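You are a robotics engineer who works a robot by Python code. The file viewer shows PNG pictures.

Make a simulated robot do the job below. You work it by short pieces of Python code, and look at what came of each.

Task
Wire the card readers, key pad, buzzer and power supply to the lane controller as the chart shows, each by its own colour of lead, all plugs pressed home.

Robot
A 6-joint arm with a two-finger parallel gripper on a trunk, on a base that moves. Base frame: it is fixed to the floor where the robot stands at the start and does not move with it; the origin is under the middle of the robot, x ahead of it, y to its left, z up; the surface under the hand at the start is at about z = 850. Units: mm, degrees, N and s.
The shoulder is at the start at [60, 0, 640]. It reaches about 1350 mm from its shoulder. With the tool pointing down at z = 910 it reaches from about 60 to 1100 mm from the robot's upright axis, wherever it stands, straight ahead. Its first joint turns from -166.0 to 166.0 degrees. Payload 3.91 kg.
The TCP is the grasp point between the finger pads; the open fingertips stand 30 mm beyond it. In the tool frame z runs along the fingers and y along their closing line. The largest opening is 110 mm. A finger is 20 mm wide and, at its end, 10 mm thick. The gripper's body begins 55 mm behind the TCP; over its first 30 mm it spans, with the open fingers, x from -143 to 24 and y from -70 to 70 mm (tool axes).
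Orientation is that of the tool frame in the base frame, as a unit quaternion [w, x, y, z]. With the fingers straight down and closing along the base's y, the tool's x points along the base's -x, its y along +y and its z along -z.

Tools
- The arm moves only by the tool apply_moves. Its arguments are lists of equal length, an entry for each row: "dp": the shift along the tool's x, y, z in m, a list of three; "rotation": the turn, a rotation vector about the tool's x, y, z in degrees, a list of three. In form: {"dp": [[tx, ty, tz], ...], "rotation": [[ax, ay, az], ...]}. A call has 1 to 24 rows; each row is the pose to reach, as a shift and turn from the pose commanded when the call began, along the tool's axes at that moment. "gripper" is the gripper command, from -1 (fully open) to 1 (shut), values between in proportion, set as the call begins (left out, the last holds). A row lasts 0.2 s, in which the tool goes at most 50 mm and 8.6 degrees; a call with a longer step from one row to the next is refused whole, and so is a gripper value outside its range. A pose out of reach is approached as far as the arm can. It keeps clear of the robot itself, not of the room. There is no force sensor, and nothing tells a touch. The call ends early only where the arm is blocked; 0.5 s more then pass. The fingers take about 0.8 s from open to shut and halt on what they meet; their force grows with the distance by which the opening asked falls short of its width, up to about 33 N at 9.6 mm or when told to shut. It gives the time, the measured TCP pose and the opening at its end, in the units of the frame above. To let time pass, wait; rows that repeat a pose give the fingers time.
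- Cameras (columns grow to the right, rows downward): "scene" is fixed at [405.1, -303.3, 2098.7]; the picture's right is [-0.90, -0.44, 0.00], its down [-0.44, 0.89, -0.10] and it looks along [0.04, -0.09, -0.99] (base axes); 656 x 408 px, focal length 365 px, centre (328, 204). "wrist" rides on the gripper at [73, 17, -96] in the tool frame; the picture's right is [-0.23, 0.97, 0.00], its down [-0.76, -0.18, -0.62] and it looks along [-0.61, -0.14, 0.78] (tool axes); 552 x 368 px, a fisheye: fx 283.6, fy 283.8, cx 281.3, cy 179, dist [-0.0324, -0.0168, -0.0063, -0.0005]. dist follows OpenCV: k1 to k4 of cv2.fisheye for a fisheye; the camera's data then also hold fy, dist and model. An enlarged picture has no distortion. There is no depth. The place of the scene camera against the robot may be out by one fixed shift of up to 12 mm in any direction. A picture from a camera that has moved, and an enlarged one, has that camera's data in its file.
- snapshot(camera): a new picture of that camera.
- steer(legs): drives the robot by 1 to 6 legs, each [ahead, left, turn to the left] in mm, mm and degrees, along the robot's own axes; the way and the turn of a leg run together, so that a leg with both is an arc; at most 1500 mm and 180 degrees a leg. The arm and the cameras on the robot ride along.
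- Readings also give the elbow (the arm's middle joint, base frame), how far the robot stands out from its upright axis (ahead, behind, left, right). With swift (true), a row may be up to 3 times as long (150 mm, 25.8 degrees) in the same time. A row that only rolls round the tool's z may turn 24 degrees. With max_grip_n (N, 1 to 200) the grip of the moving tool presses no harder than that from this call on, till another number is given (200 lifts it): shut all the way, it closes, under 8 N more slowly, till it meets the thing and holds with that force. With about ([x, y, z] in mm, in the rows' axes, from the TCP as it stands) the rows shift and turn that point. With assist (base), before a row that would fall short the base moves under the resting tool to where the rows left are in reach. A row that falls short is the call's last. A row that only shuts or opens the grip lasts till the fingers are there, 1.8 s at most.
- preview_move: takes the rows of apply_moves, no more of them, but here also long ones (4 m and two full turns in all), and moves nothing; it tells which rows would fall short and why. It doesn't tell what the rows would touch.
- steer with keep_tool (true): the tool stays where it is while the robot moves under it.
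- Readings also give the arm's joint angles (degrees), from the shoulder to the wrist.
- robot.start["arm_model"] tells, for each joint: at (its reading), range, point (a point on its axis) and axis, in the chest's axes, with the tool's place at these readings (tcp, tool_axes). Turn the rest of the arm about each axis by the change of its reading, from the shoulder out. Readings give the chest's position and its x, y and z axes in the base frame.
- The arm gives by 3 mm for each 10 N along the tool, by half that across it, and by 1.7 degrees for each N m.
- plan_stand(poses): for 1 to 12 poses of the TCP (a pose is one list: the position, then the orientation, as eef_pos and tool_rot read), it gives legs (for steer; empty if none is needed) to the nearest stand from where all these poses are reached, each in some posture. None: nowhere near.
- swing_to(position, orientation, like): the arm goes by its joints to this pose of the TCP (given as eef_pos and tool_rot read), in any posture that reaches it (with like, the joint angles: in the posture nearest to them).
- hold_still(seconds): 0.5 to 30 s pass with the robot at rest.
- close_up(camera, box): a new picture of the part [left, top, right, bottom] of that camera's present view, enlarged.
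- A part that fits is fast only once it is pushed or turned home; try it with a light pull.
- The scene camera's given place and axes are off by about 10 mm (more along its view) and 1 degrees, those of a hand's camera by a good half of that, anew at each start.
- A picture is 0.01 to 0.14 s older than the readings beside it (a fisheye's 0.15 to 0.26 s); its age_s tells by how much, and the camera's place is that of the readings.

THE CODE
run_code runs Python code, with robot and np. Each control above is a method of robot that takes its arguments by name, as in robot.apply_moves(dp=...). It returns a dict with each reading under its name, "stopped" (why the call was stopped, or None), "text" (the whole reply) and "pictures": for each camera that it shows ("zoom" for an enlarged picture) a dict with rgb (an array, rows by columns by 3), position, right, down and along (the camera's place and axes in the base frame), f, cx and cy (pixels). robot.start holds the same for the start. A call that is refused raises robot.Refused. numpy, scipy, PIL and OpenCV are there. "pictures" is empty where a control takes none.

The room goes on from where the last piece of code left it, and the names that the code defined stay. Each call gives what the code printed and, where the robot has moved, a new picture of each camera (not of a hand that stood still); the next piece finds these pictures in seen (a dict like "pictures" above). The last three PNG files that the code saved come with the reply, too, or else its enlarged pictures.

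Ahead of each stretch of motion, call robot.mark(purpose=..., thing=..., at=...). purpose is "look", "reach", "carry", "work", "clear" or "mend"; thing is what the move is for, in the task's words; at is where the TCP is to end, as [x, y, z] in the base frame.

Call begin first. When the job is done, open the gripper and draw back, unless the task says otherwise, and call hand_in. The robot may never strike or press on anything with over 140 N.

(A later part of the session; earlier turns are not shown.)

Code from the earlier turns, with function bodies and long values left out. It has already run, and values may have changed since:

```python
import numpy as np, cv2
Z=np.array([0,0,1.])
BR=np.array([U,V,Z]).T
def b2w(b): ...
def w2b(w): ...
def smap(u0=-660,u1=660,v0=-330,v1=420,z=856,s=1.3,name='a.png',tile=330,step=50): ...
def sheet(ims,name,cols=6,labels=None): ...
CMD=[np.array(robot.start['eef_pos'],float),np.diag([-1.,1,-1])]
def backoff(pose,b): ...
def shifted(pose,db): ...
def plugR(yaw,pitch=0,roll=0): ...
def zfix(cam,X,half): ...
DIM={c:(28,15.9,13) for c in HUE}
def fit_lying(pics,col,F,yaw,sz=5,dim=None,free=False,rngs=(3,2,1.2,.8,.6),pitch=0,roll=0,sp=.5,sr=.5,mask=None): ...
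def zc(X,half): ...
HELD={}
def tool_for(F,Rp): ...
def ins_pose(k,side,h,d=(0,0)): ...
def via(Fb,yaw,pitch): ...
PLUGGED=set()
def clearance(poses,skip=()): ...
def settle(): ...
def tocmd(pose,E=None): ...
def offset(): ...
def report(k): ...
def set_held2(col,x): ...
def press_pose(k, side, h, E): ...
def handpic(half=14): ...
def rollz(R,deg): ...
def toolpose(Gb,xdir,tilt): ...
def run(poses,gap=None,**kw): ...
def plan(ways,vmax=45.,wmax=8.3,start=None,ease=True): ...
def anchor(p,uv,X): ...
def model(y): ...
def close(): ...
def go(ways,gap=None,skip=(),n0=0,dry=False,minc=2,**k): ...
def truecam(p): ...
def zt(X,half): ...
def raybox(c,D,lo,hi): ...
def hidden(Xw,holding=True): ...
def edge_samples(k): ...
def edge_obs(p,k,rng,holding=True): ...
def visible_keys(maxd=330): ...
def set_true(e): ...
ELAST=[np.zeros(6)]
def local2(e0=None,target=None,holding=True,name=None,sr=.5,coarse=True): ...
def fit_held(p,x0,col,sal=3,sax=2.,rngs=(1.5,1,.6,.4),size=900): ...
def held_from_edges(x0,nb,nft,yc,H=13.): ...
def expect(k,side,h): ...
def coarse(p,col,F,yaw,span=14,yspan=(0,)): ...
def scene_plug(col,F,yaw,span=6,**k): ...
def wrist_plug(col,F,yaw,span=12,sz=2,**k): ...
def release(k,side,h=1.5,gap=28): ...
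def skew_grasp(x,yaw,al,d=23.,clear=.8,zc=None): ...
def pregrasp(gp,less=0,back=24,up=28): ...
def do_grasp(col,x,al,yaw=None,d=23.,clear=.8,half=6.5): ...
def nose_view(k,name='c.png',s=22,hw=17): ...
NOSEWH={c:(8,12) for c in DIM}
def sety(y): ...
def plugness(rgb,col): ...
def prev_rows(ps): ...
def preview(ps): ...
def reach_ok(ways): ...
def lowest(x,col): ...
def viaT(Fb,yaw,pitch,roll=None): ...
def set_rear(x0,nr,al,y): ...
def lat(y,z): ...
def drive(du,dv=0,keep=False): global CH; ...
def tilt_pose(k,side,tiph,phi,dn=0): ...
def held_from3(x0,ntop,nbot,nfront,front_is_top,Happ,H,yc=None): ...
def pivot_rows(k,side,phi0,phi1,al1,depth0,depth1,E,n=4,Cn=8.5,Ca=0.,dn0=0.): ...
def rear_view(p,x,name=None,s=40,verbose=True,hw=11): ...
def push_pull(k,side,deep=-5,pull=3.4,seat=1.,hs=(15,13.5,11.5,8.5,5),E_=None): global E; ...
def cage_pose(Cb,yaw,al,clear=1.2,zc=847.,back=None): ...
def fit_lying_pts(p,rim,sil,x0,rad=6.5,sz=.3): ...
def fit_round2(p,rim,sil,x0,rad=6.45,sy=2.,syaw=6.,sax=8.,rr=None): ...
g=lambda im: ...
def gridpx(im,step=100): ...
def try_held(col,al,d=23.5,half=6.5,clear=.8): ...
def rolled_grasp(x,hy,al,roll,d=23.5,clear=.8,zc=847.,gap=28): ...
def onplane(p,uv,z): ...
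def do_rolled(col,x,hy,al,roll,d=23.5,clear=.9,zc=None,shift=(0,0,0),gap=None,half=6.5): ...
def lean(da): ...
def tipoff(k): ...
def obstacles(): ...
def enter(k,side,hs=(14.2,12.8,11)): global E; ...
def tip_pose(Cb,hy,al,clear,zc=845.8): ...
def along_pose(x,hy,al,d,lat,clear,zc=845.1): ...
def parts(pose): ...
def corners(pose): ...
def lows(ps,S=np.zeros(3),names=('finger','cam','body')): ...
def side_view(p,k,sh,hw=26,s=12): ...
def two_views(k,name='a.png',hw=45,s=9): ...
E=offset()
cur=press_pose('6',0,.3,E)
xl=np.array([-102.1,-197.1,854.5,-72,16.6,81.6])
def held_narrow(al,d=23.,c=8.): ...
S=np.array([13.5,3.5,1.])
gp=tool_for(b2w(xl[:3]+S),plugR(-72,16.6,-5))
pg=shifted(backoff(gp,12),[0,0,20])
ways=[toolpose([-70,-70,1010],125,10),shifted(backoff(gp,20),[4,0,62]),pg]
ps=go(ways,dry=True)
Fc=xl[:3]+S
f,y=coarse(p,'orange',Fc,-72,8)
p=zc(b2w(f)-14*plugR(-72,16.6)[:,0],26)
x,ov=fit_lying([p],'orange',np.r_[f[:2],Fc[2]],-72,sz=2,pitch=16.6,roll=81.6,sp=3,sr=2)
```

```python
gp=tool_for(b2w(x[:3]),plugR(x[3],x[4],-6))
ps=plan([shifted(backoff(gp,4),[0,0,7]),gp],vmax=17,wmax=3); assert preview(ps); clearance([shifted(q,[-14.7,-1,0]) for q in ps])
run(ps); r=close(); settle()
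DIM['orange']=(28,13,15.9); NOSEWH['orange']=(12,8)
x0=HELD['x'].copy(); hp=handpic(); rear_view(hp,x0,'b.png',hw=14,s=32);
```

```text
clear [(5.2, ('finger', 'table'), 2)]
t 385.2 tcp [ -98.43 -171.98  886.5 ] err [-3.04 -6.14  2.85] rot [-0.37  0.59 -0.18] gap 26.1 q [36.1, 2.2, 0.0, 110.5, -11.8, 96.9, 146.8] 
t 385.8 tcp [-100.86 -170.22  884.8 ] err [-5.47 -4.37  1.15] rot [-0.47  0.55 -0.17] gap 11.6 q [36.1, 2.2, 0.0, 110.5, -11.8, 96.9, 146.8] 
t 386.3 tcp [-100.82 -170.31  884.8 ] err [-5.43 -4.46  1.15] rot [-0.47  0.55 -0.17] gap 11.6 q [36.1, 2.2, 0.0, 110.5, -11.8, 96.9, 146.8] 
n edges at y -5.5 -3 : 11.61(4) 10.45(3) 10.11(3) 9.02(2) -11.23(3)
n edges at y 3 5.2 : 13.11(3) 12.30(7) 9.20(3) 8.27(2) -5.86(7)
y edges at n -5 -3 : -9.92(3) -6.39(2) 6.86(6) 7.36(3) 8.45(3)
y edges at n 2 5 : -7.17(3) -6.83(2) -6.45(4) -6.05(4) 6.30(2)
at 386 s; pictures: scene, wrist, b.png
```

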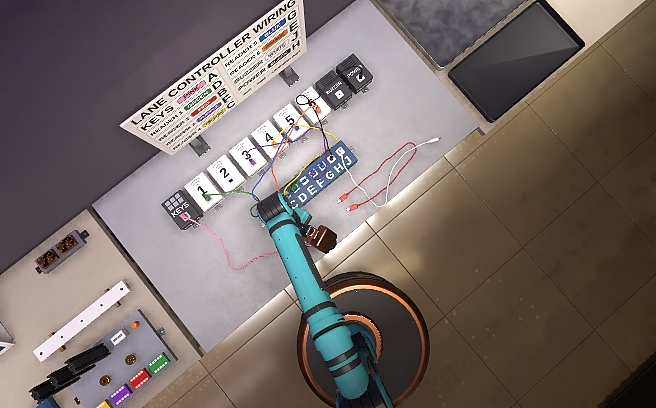

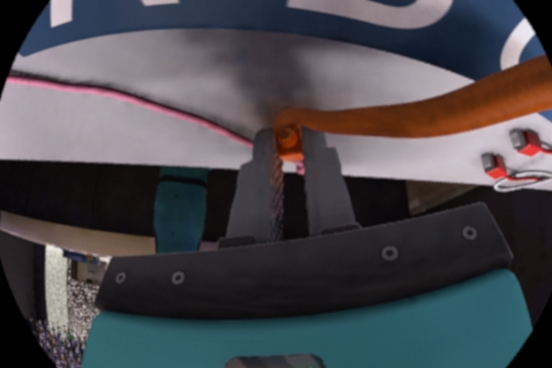

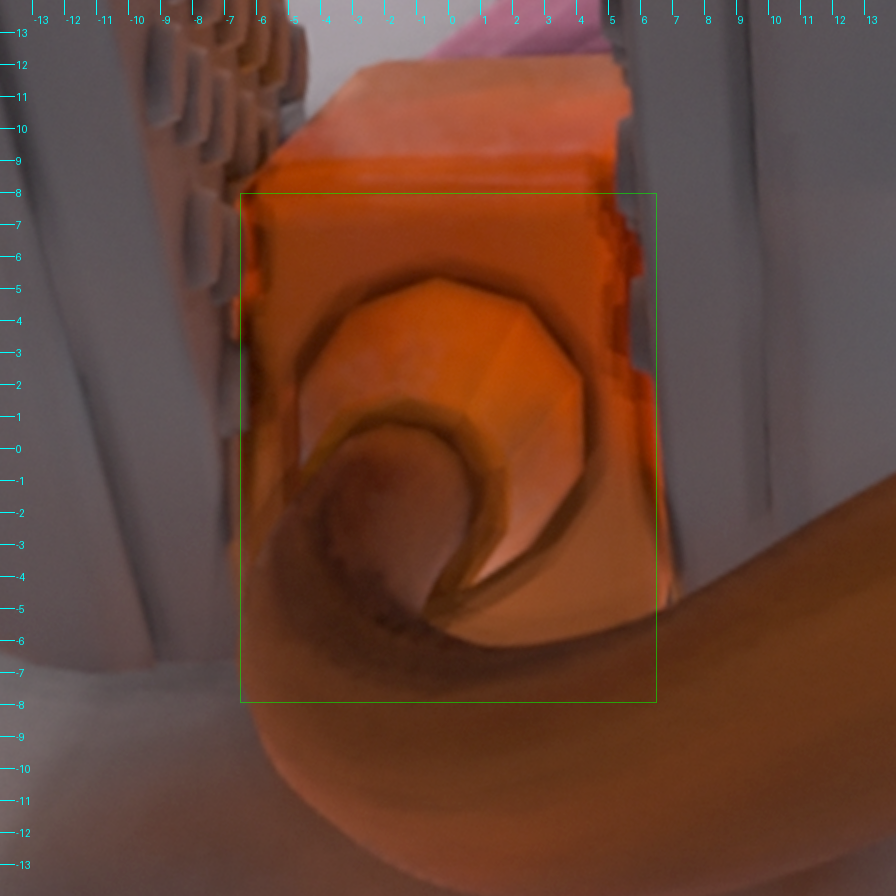

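```python
held_from_edges(x0,-6.7,12.3,-0.1,H=15.9)
F0=w2b(CMD[0]+CMD[1]@HELD['F'])
S=np.array([10,1.,2.]); Eg=(BR@-S,np.eye(3))
ways=[via(F0+[0,3,30],-72,20),via(np.array([-50,-165,950])+S,-78,42),via(np.array([8,-95,1005])+S,-86,70),tocmd(ins_pose('E',-90,100,(0,0)),Eg)]
ps=go(ways,dry=True,vmax=34,wmax=7.5); clearance([shifted(q,-S) for q in ps]); ip=ins_pose('E',-90,0); clearance([ip]); parts(ip)
robot.mark(purpose='carry',thing='orange plug to port E',at=[float(v) for v in tocmd(ins_pose('E',-90,22),Eg)[0]])
r=go(ways,vmax=34,wmax=7.5); settle()
e=local2(np.r_[Eg[0],0,0,0],target='E'); report('E')
x0=HELD['x'].copy(); hp=handpic(); rear_view(hp,x0,'b.png',hw=14,s=32)
two_views('E',hw=70,s=6)
smap(-400,460,-300,280,850,1.8,'m1.png')
```

```text
rear n 1.25 front n 0.83 alpha 41.56 F [-12.03  -0.5   41.  ]
qmin [ 36.  -6.   0.  99. -13.  45. 138.   0.] qmax [ 54.   2.   0. 109.  27.  96. 152.   0.] maxstep [3. 2. 0. 2. 5. 9. 3. 0.]
clear [(20.9, ('finger', 'table'), 0), (24.7, ('cam', 'plugC'), 0)]
rows 12
clear [(18.9, ('finger', 'table'), 0)]
clear [(8.0, ('finger', 'ctrl'), 0), (10.5, ('finger', 'plugF'), 0), (11.5, ('finger', 'plugD'), 0), (19.7, ('bulge', 'table'), 0)]
    finger [-18. -83. 897.] [ 26. -12. 974.] low at [-18. -27. 897.]
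    body [ -66. -130.  952.] [  74.  -58. 1025.] low at [-66. -93. 952.]
    bulge [ -29. -207.  865.] [  37. -152.  937.] low at [   4. -191.  865.]
    cam [   8.  -64. 1050.] [  39.  -35. 1077.] low at [  31.  -62. 1050.]
    wrist [ -48. -244.  993.] [  56.  -90. 1148.] low at [   4. -167.  993.]
qmin [ 36.  -6.   0.  99. -13.  45. 138.   0.] qmax [ 54.   2.   0. 109.  27.  96. 152.   0.] maxstep [3. 2. 0. 2. 5. 9. 3. 0.]
clear [(20.9, ('finger', 'table'), 0), (24.7, ('cam', 'plugC'), 0)]
rows 12
t 389.4 tcp [  10.8  -43.8 1026.9] err [-2.97 -5.81 -1.42] rot [-0.12  0.65 -0.14] gap 11.5 q [52.8, -6.1, 0.0, 106.1, 27.3, 45.7, 138.0] 
t 389.9 tcp [  10.53  -43.7  1026.5 ] err [-3.23 -5.71 -1.82] rot [-0.16  0.82  0.05] gap 11.5 q [52.8, -6.1, 0.0, 106.2, 27.5, 45.7, 137.9] 
true-cmd [-9.11 -1.36 -0.46] rot [-0.14  0.93 -0.09] holes ['A'] edges {'A': (48, 0.12), 'B': (26, 0.08), 'C': (5, 0.01), 'E': (3, 0.15), 'F': (7, 0.18), 'G': (12, 0.02), 'H': (22, 0.04), 'J': (19, 0.04), '4': (13, 0.04)} sd [0.2  0.15 0.08]
F-sock [  0.57  -0.41 101.55] tip-sock [ 0.35 -0.44 88.05] tilt [-0.93 -0.14] n -90.1
n edges at y -5.5 -3 : 9.14(2) 8.89(5) 7.61(5) 6.73(2) 6.27(4) 5.61(3)
n edges at y 3 5.2 : 13.58(8) 11.02(21) 7.73(4) 6.80(3) 6.05(6) 5.67(4) -8.36(14)
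y edges at n -5 -3 : -10.20(2) -6.70(10) -6.42(17) 6.17(3) 6.61(11) 7.08(7) 10.05(3) 10.30(3)
y edges at n 2 5 : -8.39(7) -8.14(2) -7.95(3) -6.58(3) -6.02(6) 6.42(3) 9.86(2)
at 390 s; pictures: scene, wrist, b.png, a.png, m1.png
```

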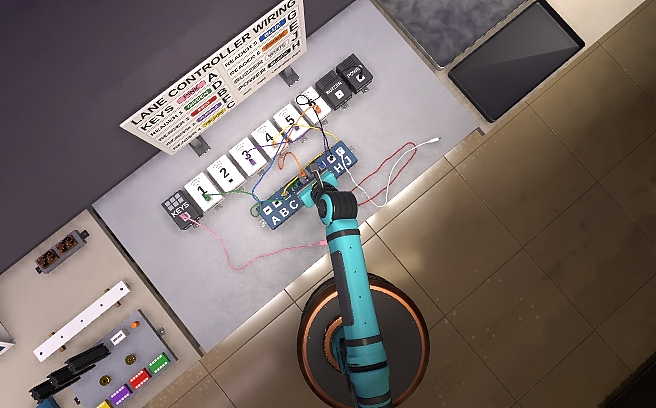

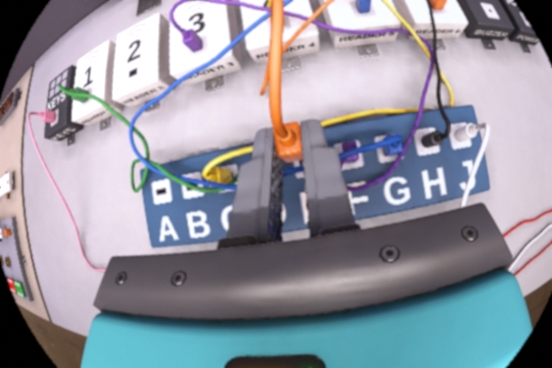

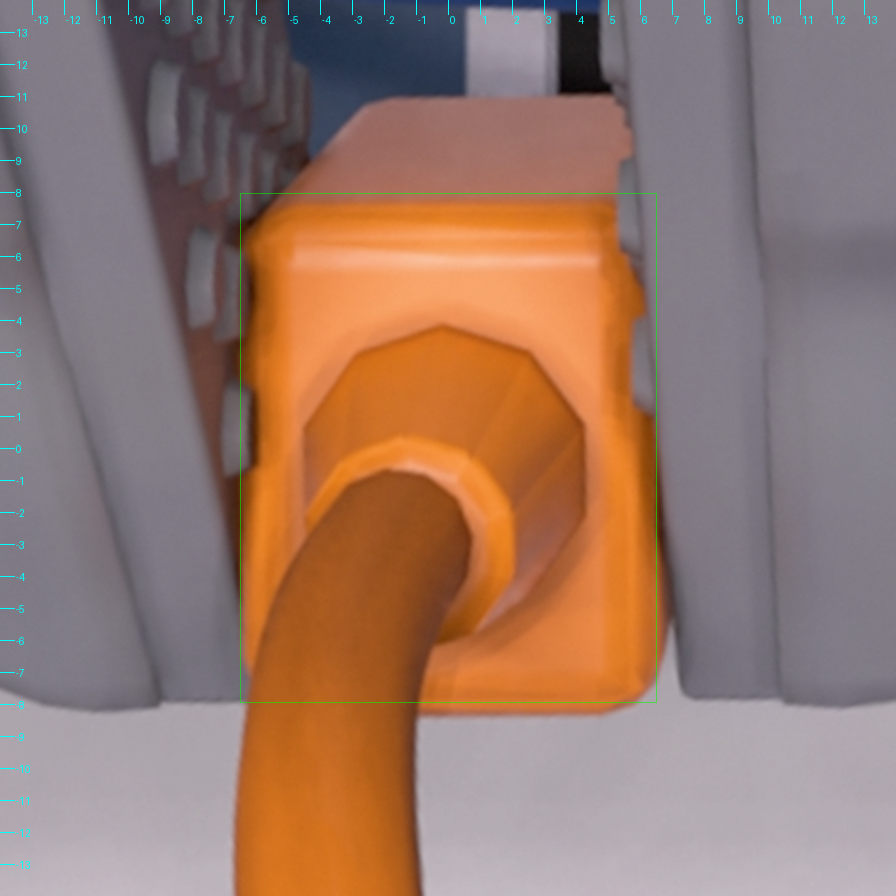

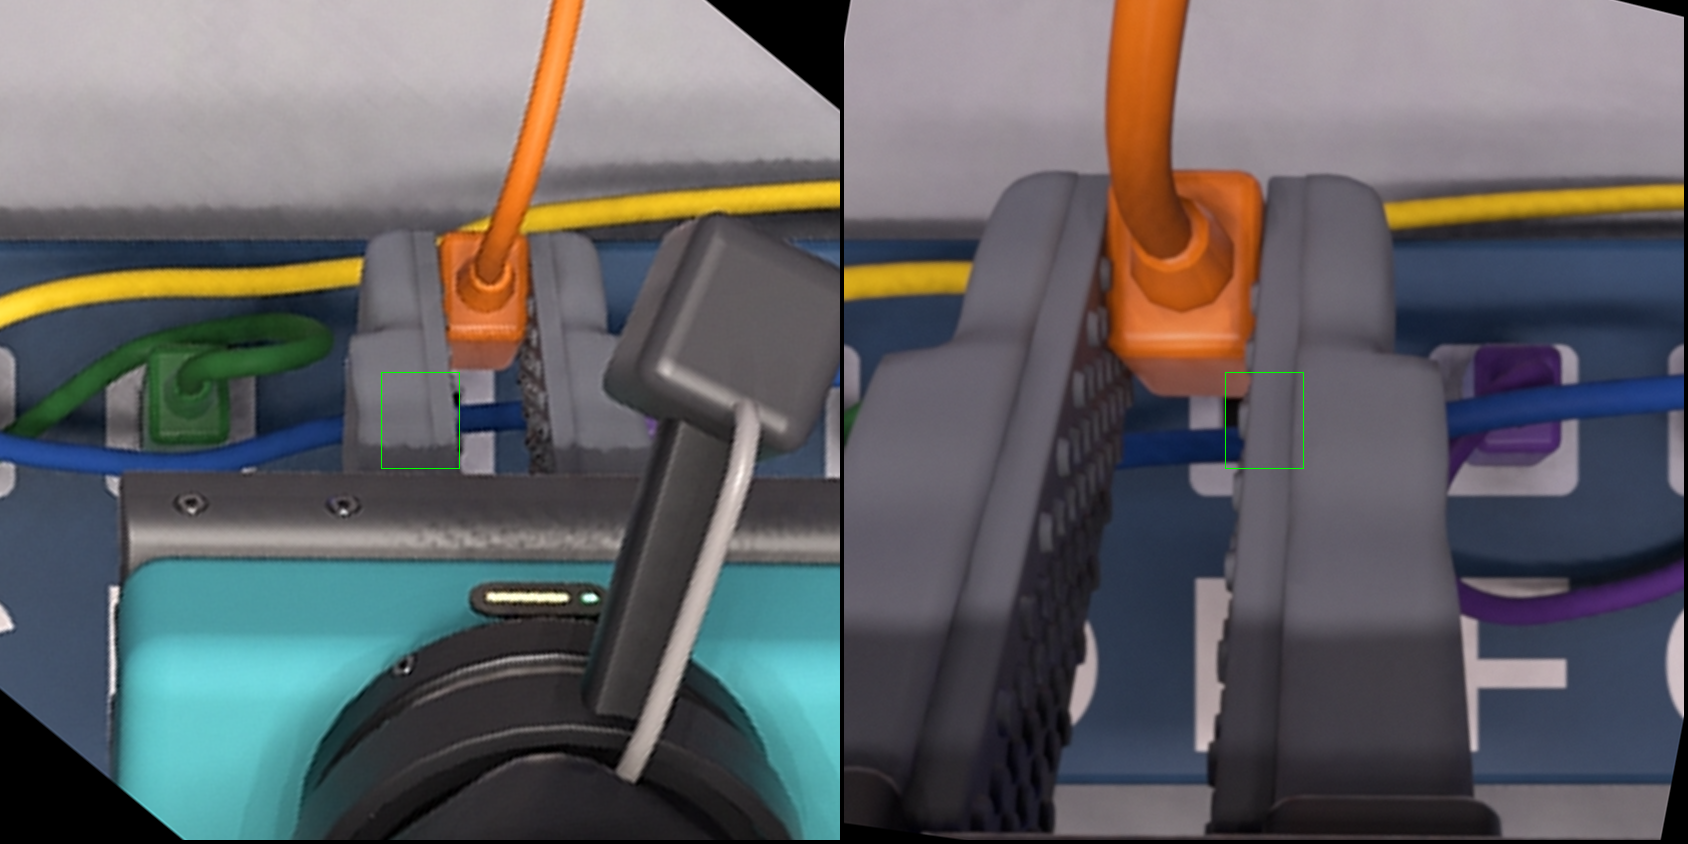

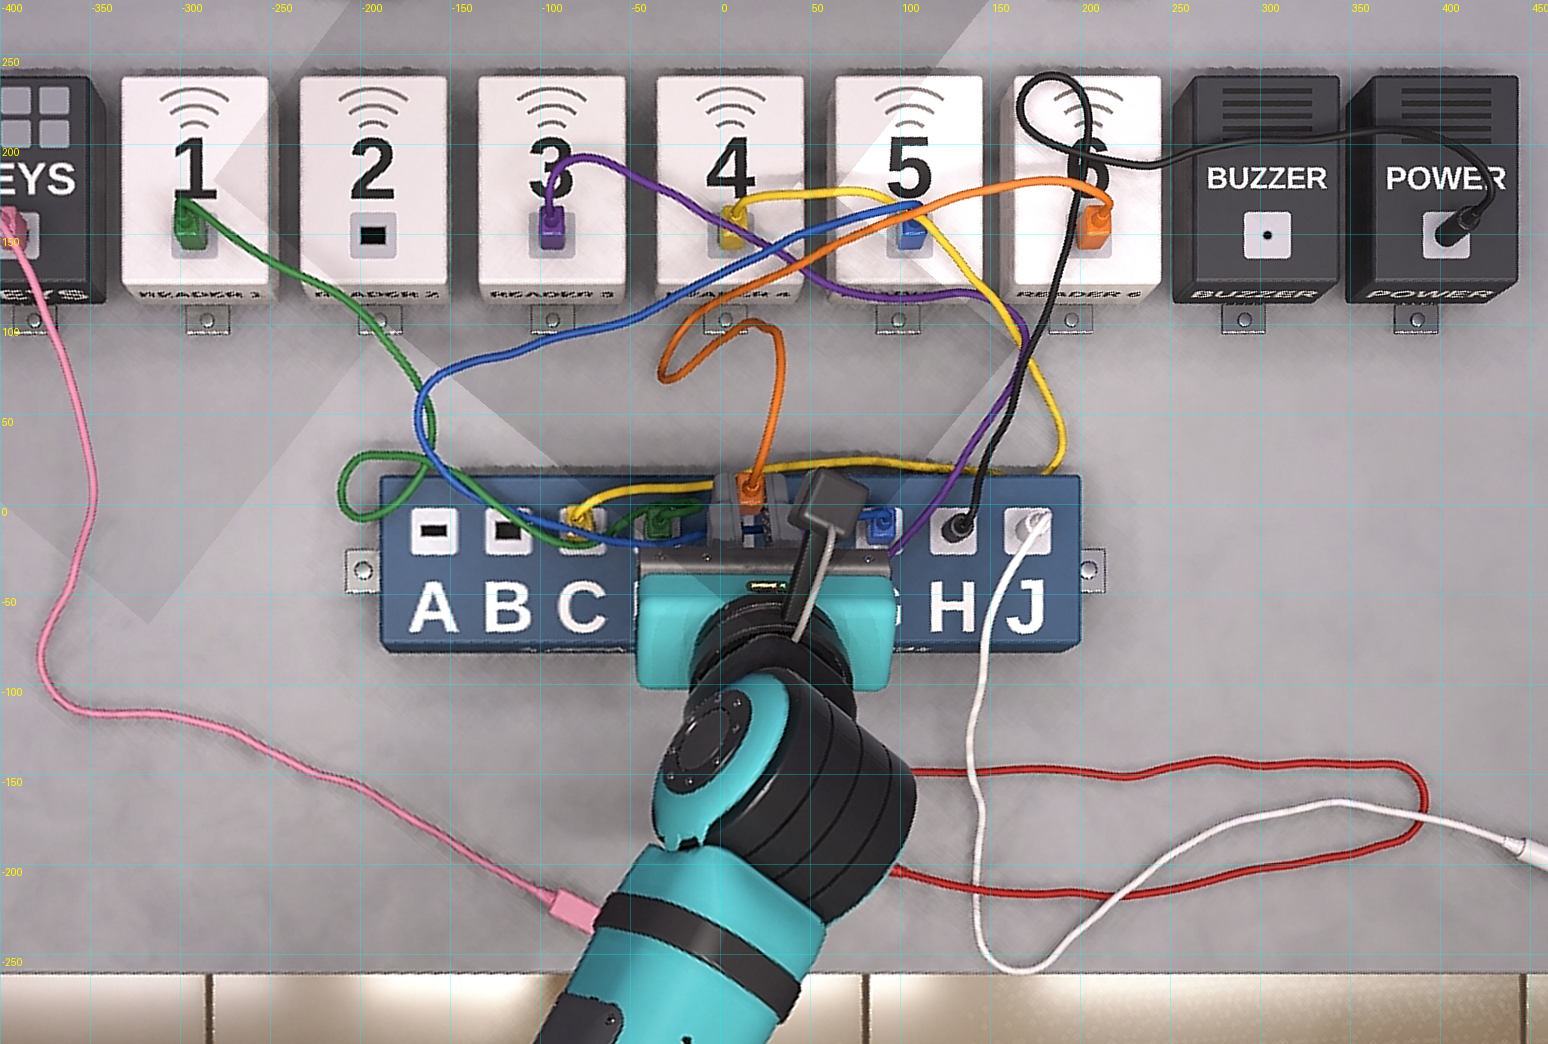

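```python
held_from_edges(x0,-8.36,11.02,-0.05,H=15.9); set_true(ELAST[0]); report('E')
E=offset()
ps=plan([tocmd(ins_pose('E',-90,h,d),E) for h,d in [(78,(2,7)),(38,(2,7)),(22,(.3,1.2)),(17,(0,0))]],vmax=16,wmax=3); assert preview(ps)
run(ps); settle(); local2(target='E'); report('E'); nose_view('E'); two_views('E',hw=50,s=8)
```

```text
rear n -0.41 front n -0.02 alpha 42.43 F [-12.03  -0.55  41.01]
F-sock [  0.52  -0.4  101.55] tip-sock [ 0.3  -0.64 88.05] tilt [-0.94 -1.  ] n -90.1
t 391.7 tcp [  8.77 -44.16 944.  ] err [-3.88 -5.9   0.55] rot [-0.12  0.86 -0.07] gap 11.5 q [52.6, -5.0, 0.0, 114.3, 33.1, 36.5, 130.3] 
t 392.2 tcp [  8.64 -44.11 943.9 ] err [-4.02 -5.85  0.45] rot [-0.12  0.86 -0.07] gap 11.5 q [52.6, -5.0, 0.0, 114.3, 33.0, 36.5, 130.3] 
true-cmd [-9.64 -1.5  -2.43] rot [-0.06  1.1  -0.19] holes ['A'] edges {'A': (42, 0.16), 'B': (16, 0.16), 'C': (14, 0.05), 'D': (2, 0.14), 'E': (2, 0.06), 'F': (3, 0.02), 'G': (17, 0.02), 'H': (17, 0.04), 'J': (17, 0.05), '3': (13, 0.02)} sd [0.04 0.08 0.05]
F-sock [-0.58 -0.11 15.03] tip-sock [-0.62 -0.1   1.53] tilt [-0.16  0.07] n -90.1
at 392 s; pictures: scene, wrist, c.png, a.png
```

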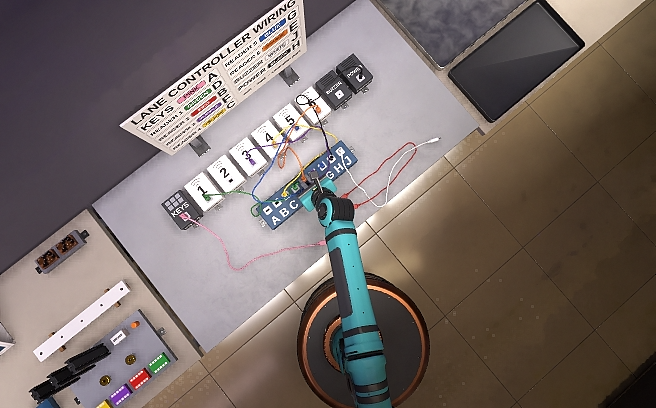

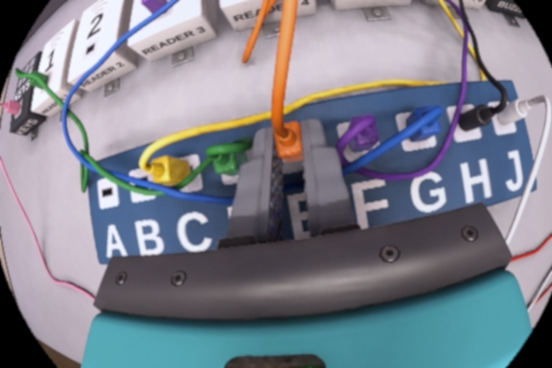

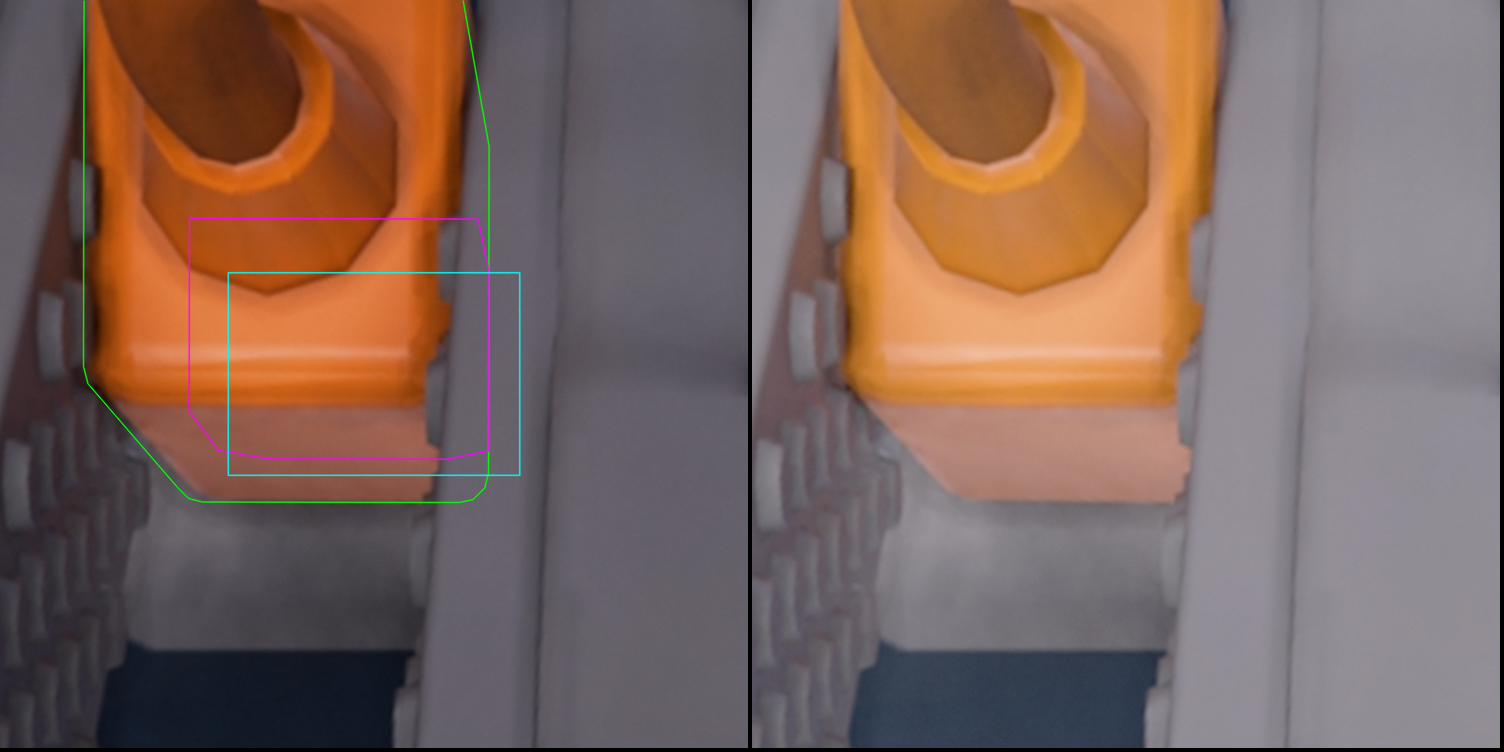

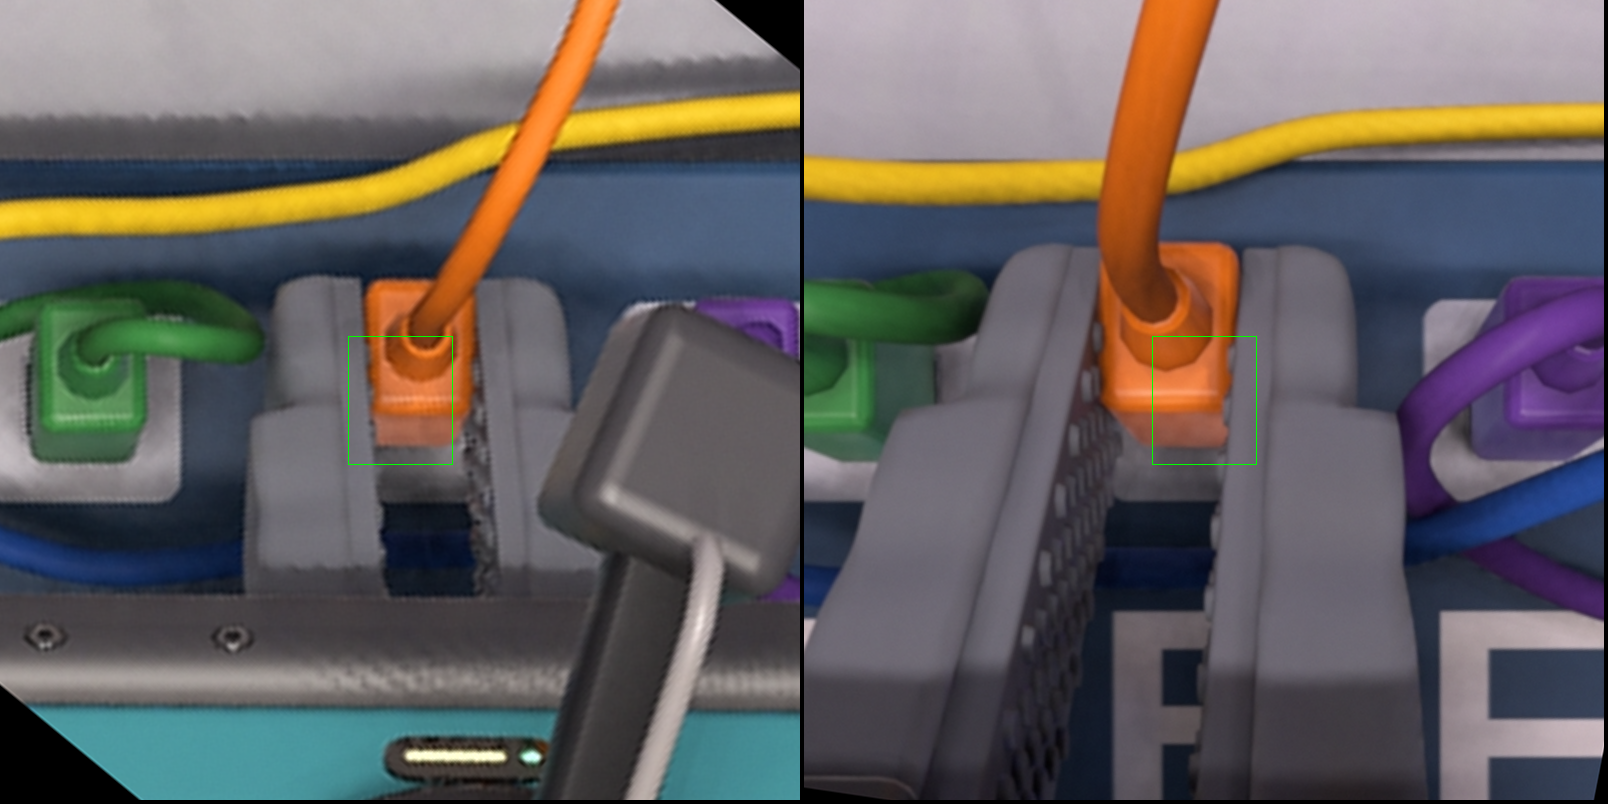

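```python
sety(-.42)
robot.mark(purpose='work',thing='orange plug into port E',at=[float(v) for v in tocmd(ins_pose('E',-90,0),offset())[0]])
dz=enter('E',-90,hs=(14.8,13.6,12.2,10.7)); nose_view('E')
```

```text
t 393.1 tcp [  9.17 -44.09 940.6 ] err [-3.85 -5.99  1.45] rot [-0.55  0.63 -0.42] gap 11.5 q [52.4, -4.9, 0.0, 114.4, 32.2, 36.3, 130.7] 
t 393.6 tcp [  9.38 -43.56 940.9 ] err [-3.65 -5.46  1.75] rot [-0.55  0.63 -0.42] gap 11.5 q [52.4, -4.8, 0.0, 114.5, 32.3, 36.2, 130.6] 
true-cmd [-9.85 -1.54 -1.53] rot [-0.3   0.85 -0.26] holes ['A', '2'] edges {'A': (42, 0.16), 'B': (18, 0.15), 'C': (13, 0.05), 'D': (4, 0.12), 'E': (2, 0.07), 'F': (5, 0.04), 'G': (16, 0.03), 'H': (17, 0.02), 'J': (17, 0.05), '2': (48, 0.09), '3': (12, 0.04)} sd [0.03 0.07 0.05]
F-sock [-0.13 -0.13 11.58] tip-sock [-0.07 -0.18 -1.92] tilt [ 0.24 -0.24] n -90.1
held back by 1.31
at 394 s; pictures: scene, wrist, c.png
```

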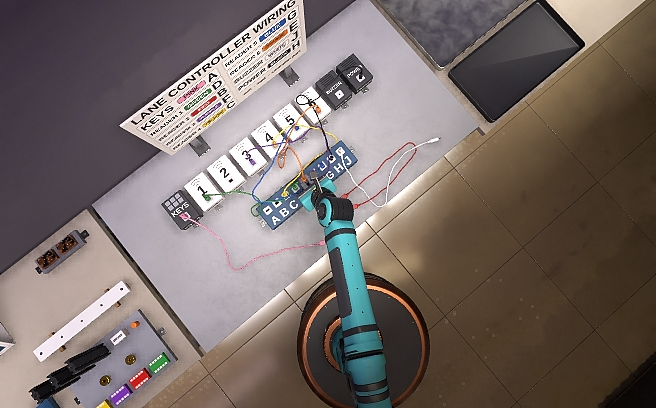

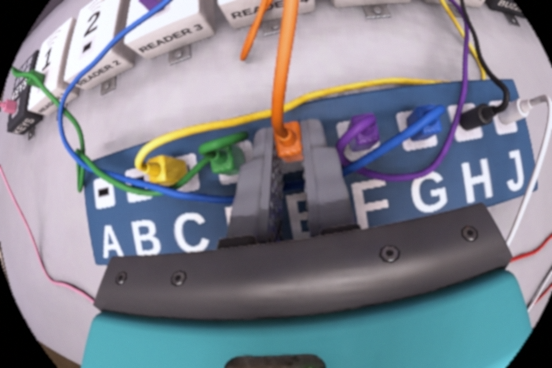

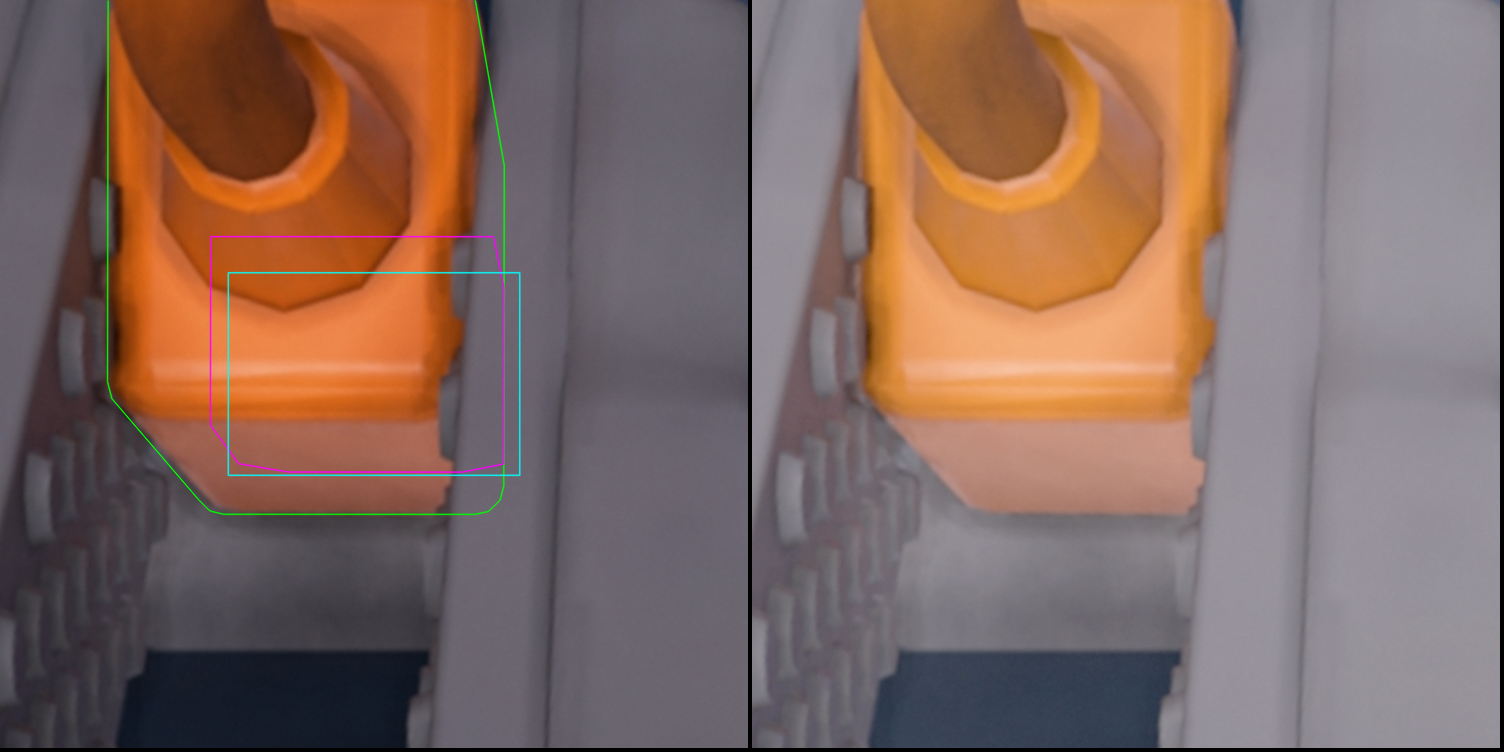

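```python
dz=enter('E',-90,hs=(9.8,8.2))
```

```text
t 394.4 tcp [  9.21 -44.41 936.6 ] err [-4.13 -6.27  0.91] rot [-0.06  0.46 -0.27] gap 11.5 q [52.6, -4.9, 0.0, 115.1, 33.8, 35.4, 129.2] 
t 394.9 tcp [  9.21 -44.41 936.6 ] err [-4.13 -6.27  0.91] rot [-0.06  0.46 -0.27] gap 11.5 q [52.6, -4.9, 0.0, 115.1, 33.8, 35.4, 129.2] 
true-cmd [-9.99 -1.93 -1.4 ] rot [ 0.14  0.67 -0.34] holes ['A', '2'] edges {'A': (41, 0.16), 'B': (18, 0.17), 'C': (13, 0.04), 'D': (5, 0.08), 'E': (2, 0.04), 'F': (5, 0.03), 'G': (16, 0.04), 'H': (17, 0.03), 'J': (16, 0.04), '2': (48, 0.08), '3': (12, 0.11)} sd [0.03 0.06 0.05]
F-sock [-0.07 -0.24  8.35] tip-sock [-0.03 -0.13 -5.15] tilt [0.18 0.44] n -90.1
held back by -0.84
at 395 s; pictures: scene, wrist, 1663_zoom.png, 1664_zoom.png, 1665_zoom.png
```

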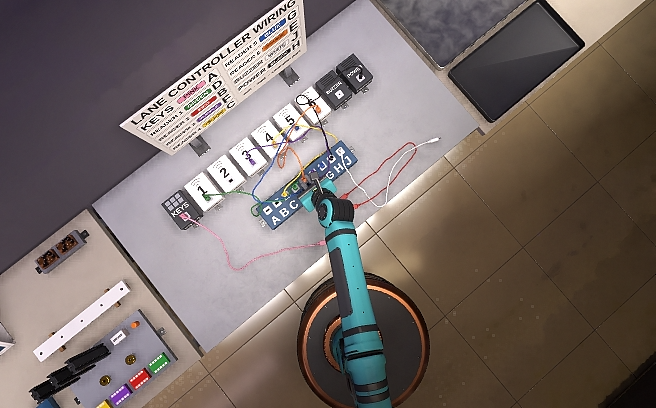

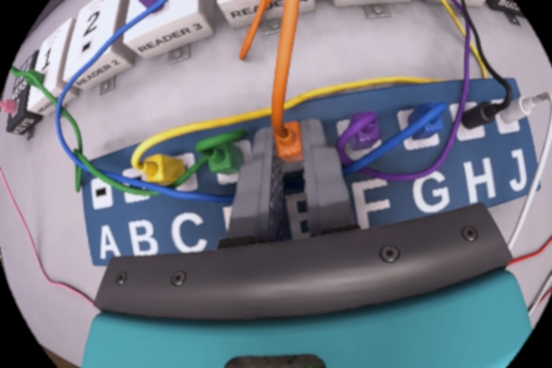

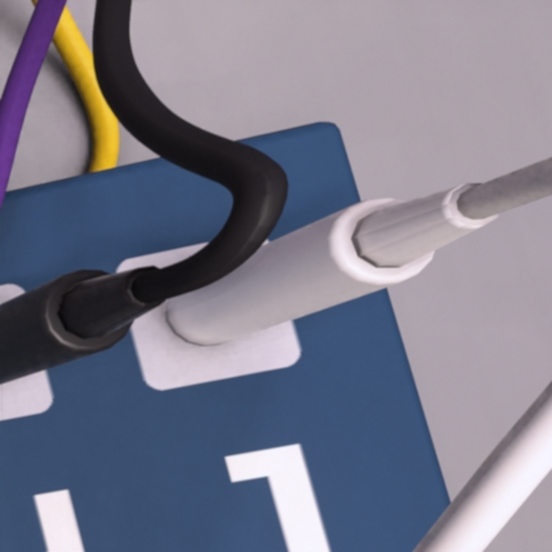

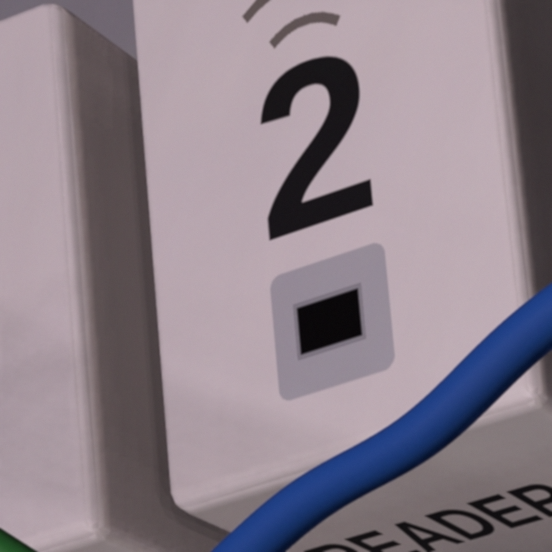

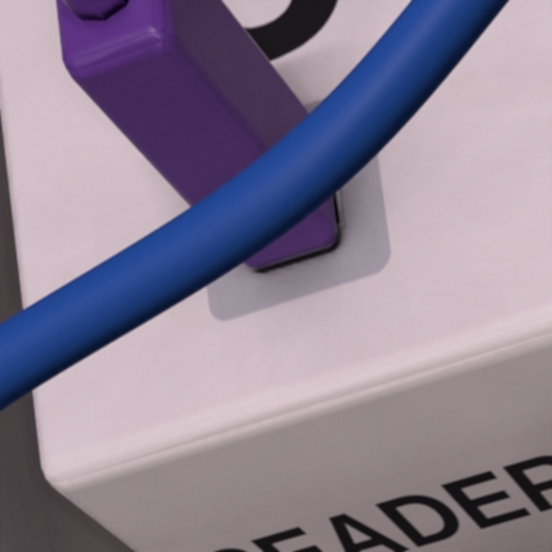

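```python
h=push_pull('E',-90,deep=-5.5,pull=3.0,hs=(5.5,)); two_views('E',hw=50,s=8); hp=handpic(); rear_view(hp,HELD['x'],'b.png',hw=14,s=32);
```

```text
t 396.6 tcp [  8.7  -44.74 929.7 ] err [-4.86 -7.14 -0.79] rot [-0.31  0.54 -0.44] gap 11.5 q [52.5, -4.6, 0.0, 115.3, 33.6, 35.4, 129.4] 
t 397.1 tcp [  8.66 -44.65 929.7 ] err [-4.9  -7.04 -0.79] rot [-0.31  0.54 -0.44] gap 11.5 q [52.5, -4.6, 0.0, 115.3, 33.5, 35.5, 129.5] 
true-cmd [-10.    -1.93  -3.65] rot [-0.11  0.77 -0.46] holes ['A', '2'] edges {'A': (42, 0.14), 'B': (20, 0.14), 'C': (14, 0.05), 'D': (7, 0.09), 'E': (2, 0.01), 'F': (5, 0.0), 'G': (17, 0.01), 'H': (17, 0.06), 'J': (17, 0.05), '2': (48, 0.1), '3': (15, 0.03)} sd [0.03 0.05 0.05]
F-sock [-0.04 -0.08  0.74] tip-sock [ -0.07  -0.14 -12.76] tilt [-0.1  -0.25] n -90.1
seat height 0.74, pull stretch 2.26 mm
n edges at y -5.5 -3 : 9.89(3) 9.39(6) 8.08(5) 7.14(2) 6.70(4) 5.95(3)
n edges at y 3 5.2 : 11.42(5) 8.17(4) 7.20(3) 6.42(5) 6.11(4) -8.02(15)
y edges at n -5 -3 : -10.17(3) -6.73(5) -6.52(10) 6.55(9) 7.17(5) 9.98(2) 10.23(3)
y edges at n 2 5 : -8.39(4) -6.70(4) -6.45(5) -6.08(6) 6.39(3) 9.77(2)
at 397 s; pictures: scene, wrist, a.png, b.png
```

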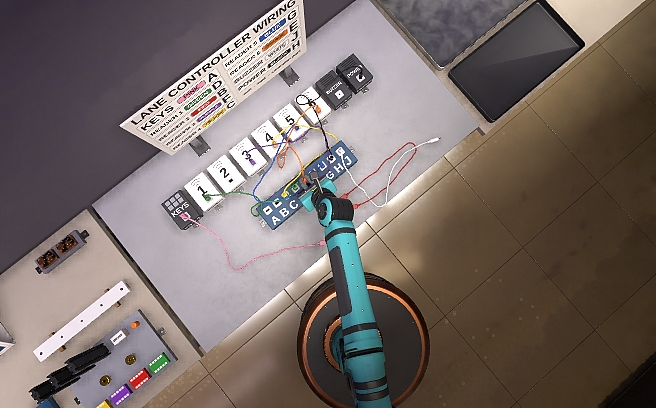

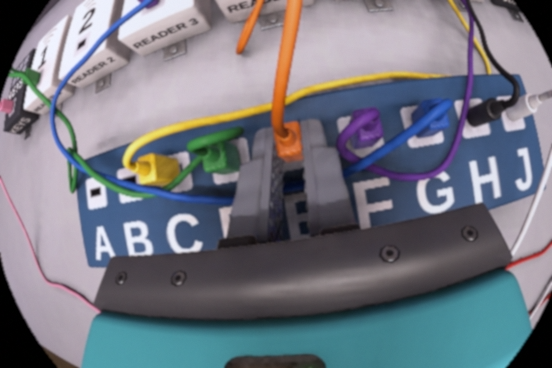

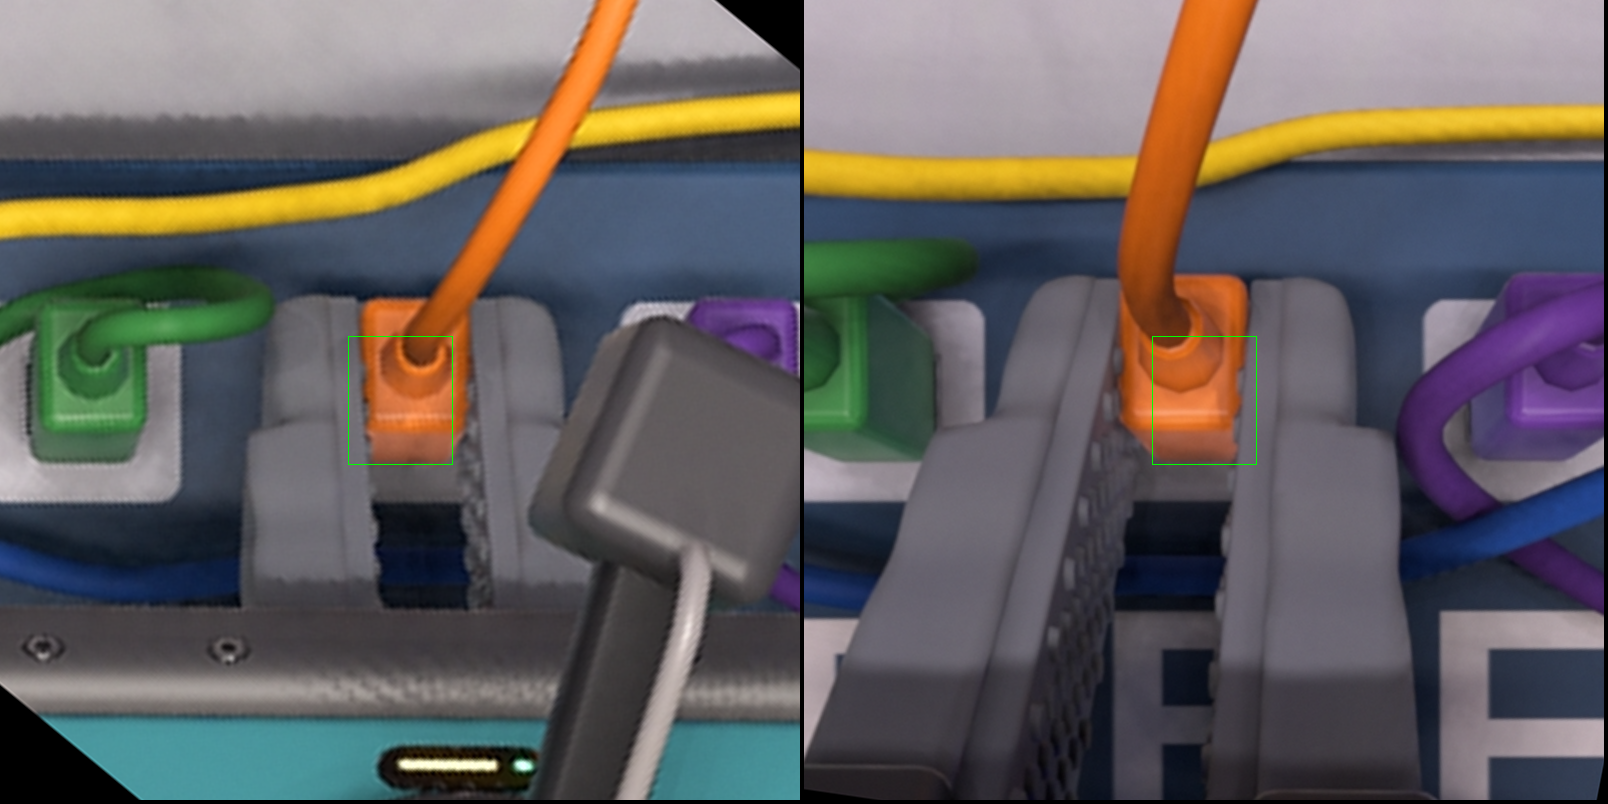

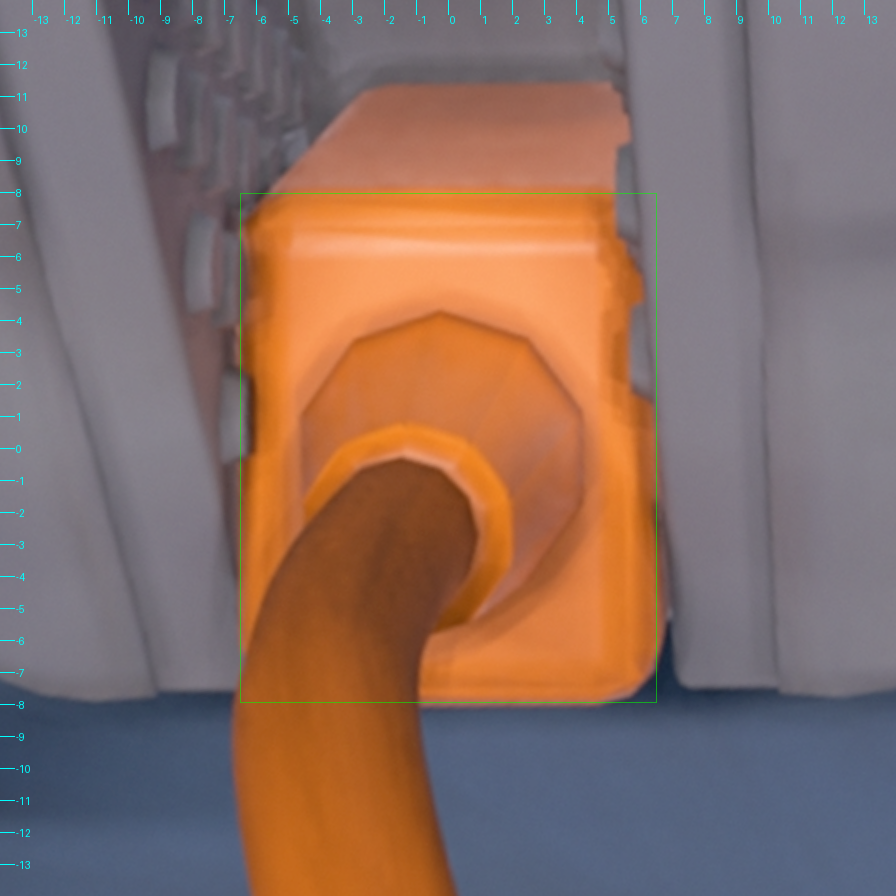

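```python
PLUGGED.add('E'); DIM['orange']=(28,15.9,13); NOSEWH['orange']=(8,12)
xr=np.array([67,-186,852.5,168.])
S=np.array([10,2.,2.])
def steep_pose(x,tilt,zc,clear=1.2,back=14):
    C=np.array(x[:2])-back*np.array([np.cos(np.radians(x[3])),np.sin(np.radians(x[3]))])
    P,R=toolpose([C[0],C[1],zc+6],x[3],tilt); low=min((P+R@np.array([a,0,30.]))[2] for a in(10,-10))
    return (P+Z*(zc+clear-low),R)
xc=xr.copy(); xc[:3]+=S
gp=steep_pose(xc,28,848); pg=shifted(backoff(gp,20),[0,0,14])
cur=press_pose('E',-90,1.,E)
ways=[backoff(cur,52),toolpose([45,-150,965],135,-2),pg]
ps=go(ways,dry=True,start=cur); clearance([shifted(q,-S) for q in ps[2:]+[gp]]); lows(ps+[gp],S,('finger','bulge','cam')); parts(shifted(gp,-S))
```

```text
qmin [ 49.  -9.   0. 101. -30.  37.  88.   0.] qmax [ 58.  -2.   0. 115.  33.  82. 129.   0.] maxstep [2. 3. 0. 4. 6. 8. 4. 0.]
clear [(0.2, ('finger', 'plugE'), 0), (1.1, ('finger', 'plugF'), 0), (21.1, ('finger', 'plugD'), 0)]
rows 15
clear [(1.6, ('finger', 'table'), 13)]
0 finger [-18 -41 915] bulge [   5 -205  881] cam [  29  -78 1068]
1 finger [-18 -77 940] bulge [   8 -240  908] cam [  30 -111 1093]
2 finger [ -13 -104  945] bulge [  31 -266  930] cam [  34  -95 1101]
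3 finger [  -8 -120  948] bulge [  53 -277  950] cam [  33  -92 1104]
4 finger [  -2 -133  950] bulge [  74 -282  969] cam [  30  -86 1104]
5 finger [   4 -144  952] bulge [  46 -259  986] cam [  25  -81 1102]
6 finger [  11 -154  954] bulge [  63 -261 1000] cam [  18  -76 1098]
7 finger [  18 -164  956] bulge [  79 -260 1013] cam [  11  -73 1092]
8 finger [  26 -174  958] bulge [  93 -258 1025] cam [   2  -74 1085]
9 finger [  47 -137  954] bulge [ 147 -204 1032] cam [ -27  -93 1072]
10 finger [  52 -145  942] bulge [ 152 -196 1032] cam [ -36 -103 1052]
11 finger [  57 -152  926] bulge [ 153 -188 1026] cam [ -44 -115 1027]
12 finger [  62 -157  908] bulge [ 152 -180 1017] cam [ -51 -129  998]
13 finger [  56 -205  889] bulge [ 131 -237 1006] cam [ -56 -143  967]
14 finger [  61 -207  879] bulge [ 132 -234 1001] cam [ -58 -151  951]
15 finger [  70 -209  847] bulge [ 142 -236  969] cam [ -48 -153  919]
    finger [  31. -213.  847.] [  96. -158.  932.] low at [  70. -209.  847.]
    body [ -17. -254.  916.] [  79. -103.  987.] low at [   9. -245.  916.]
    bulge [ 101. -240.  969.] [ 177. -162. 1035.] low at [ 142. -236.  969.]
    cam [ -67. -159.  919.] [ -31. -124.  952.] low at [ -48. -153.  919.]
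    wrist [ -90. -224.  973.] [  52. -111. 1124.] low at [ -38. -164.  973.]
at 397 s; pictures: scene, wrist
```

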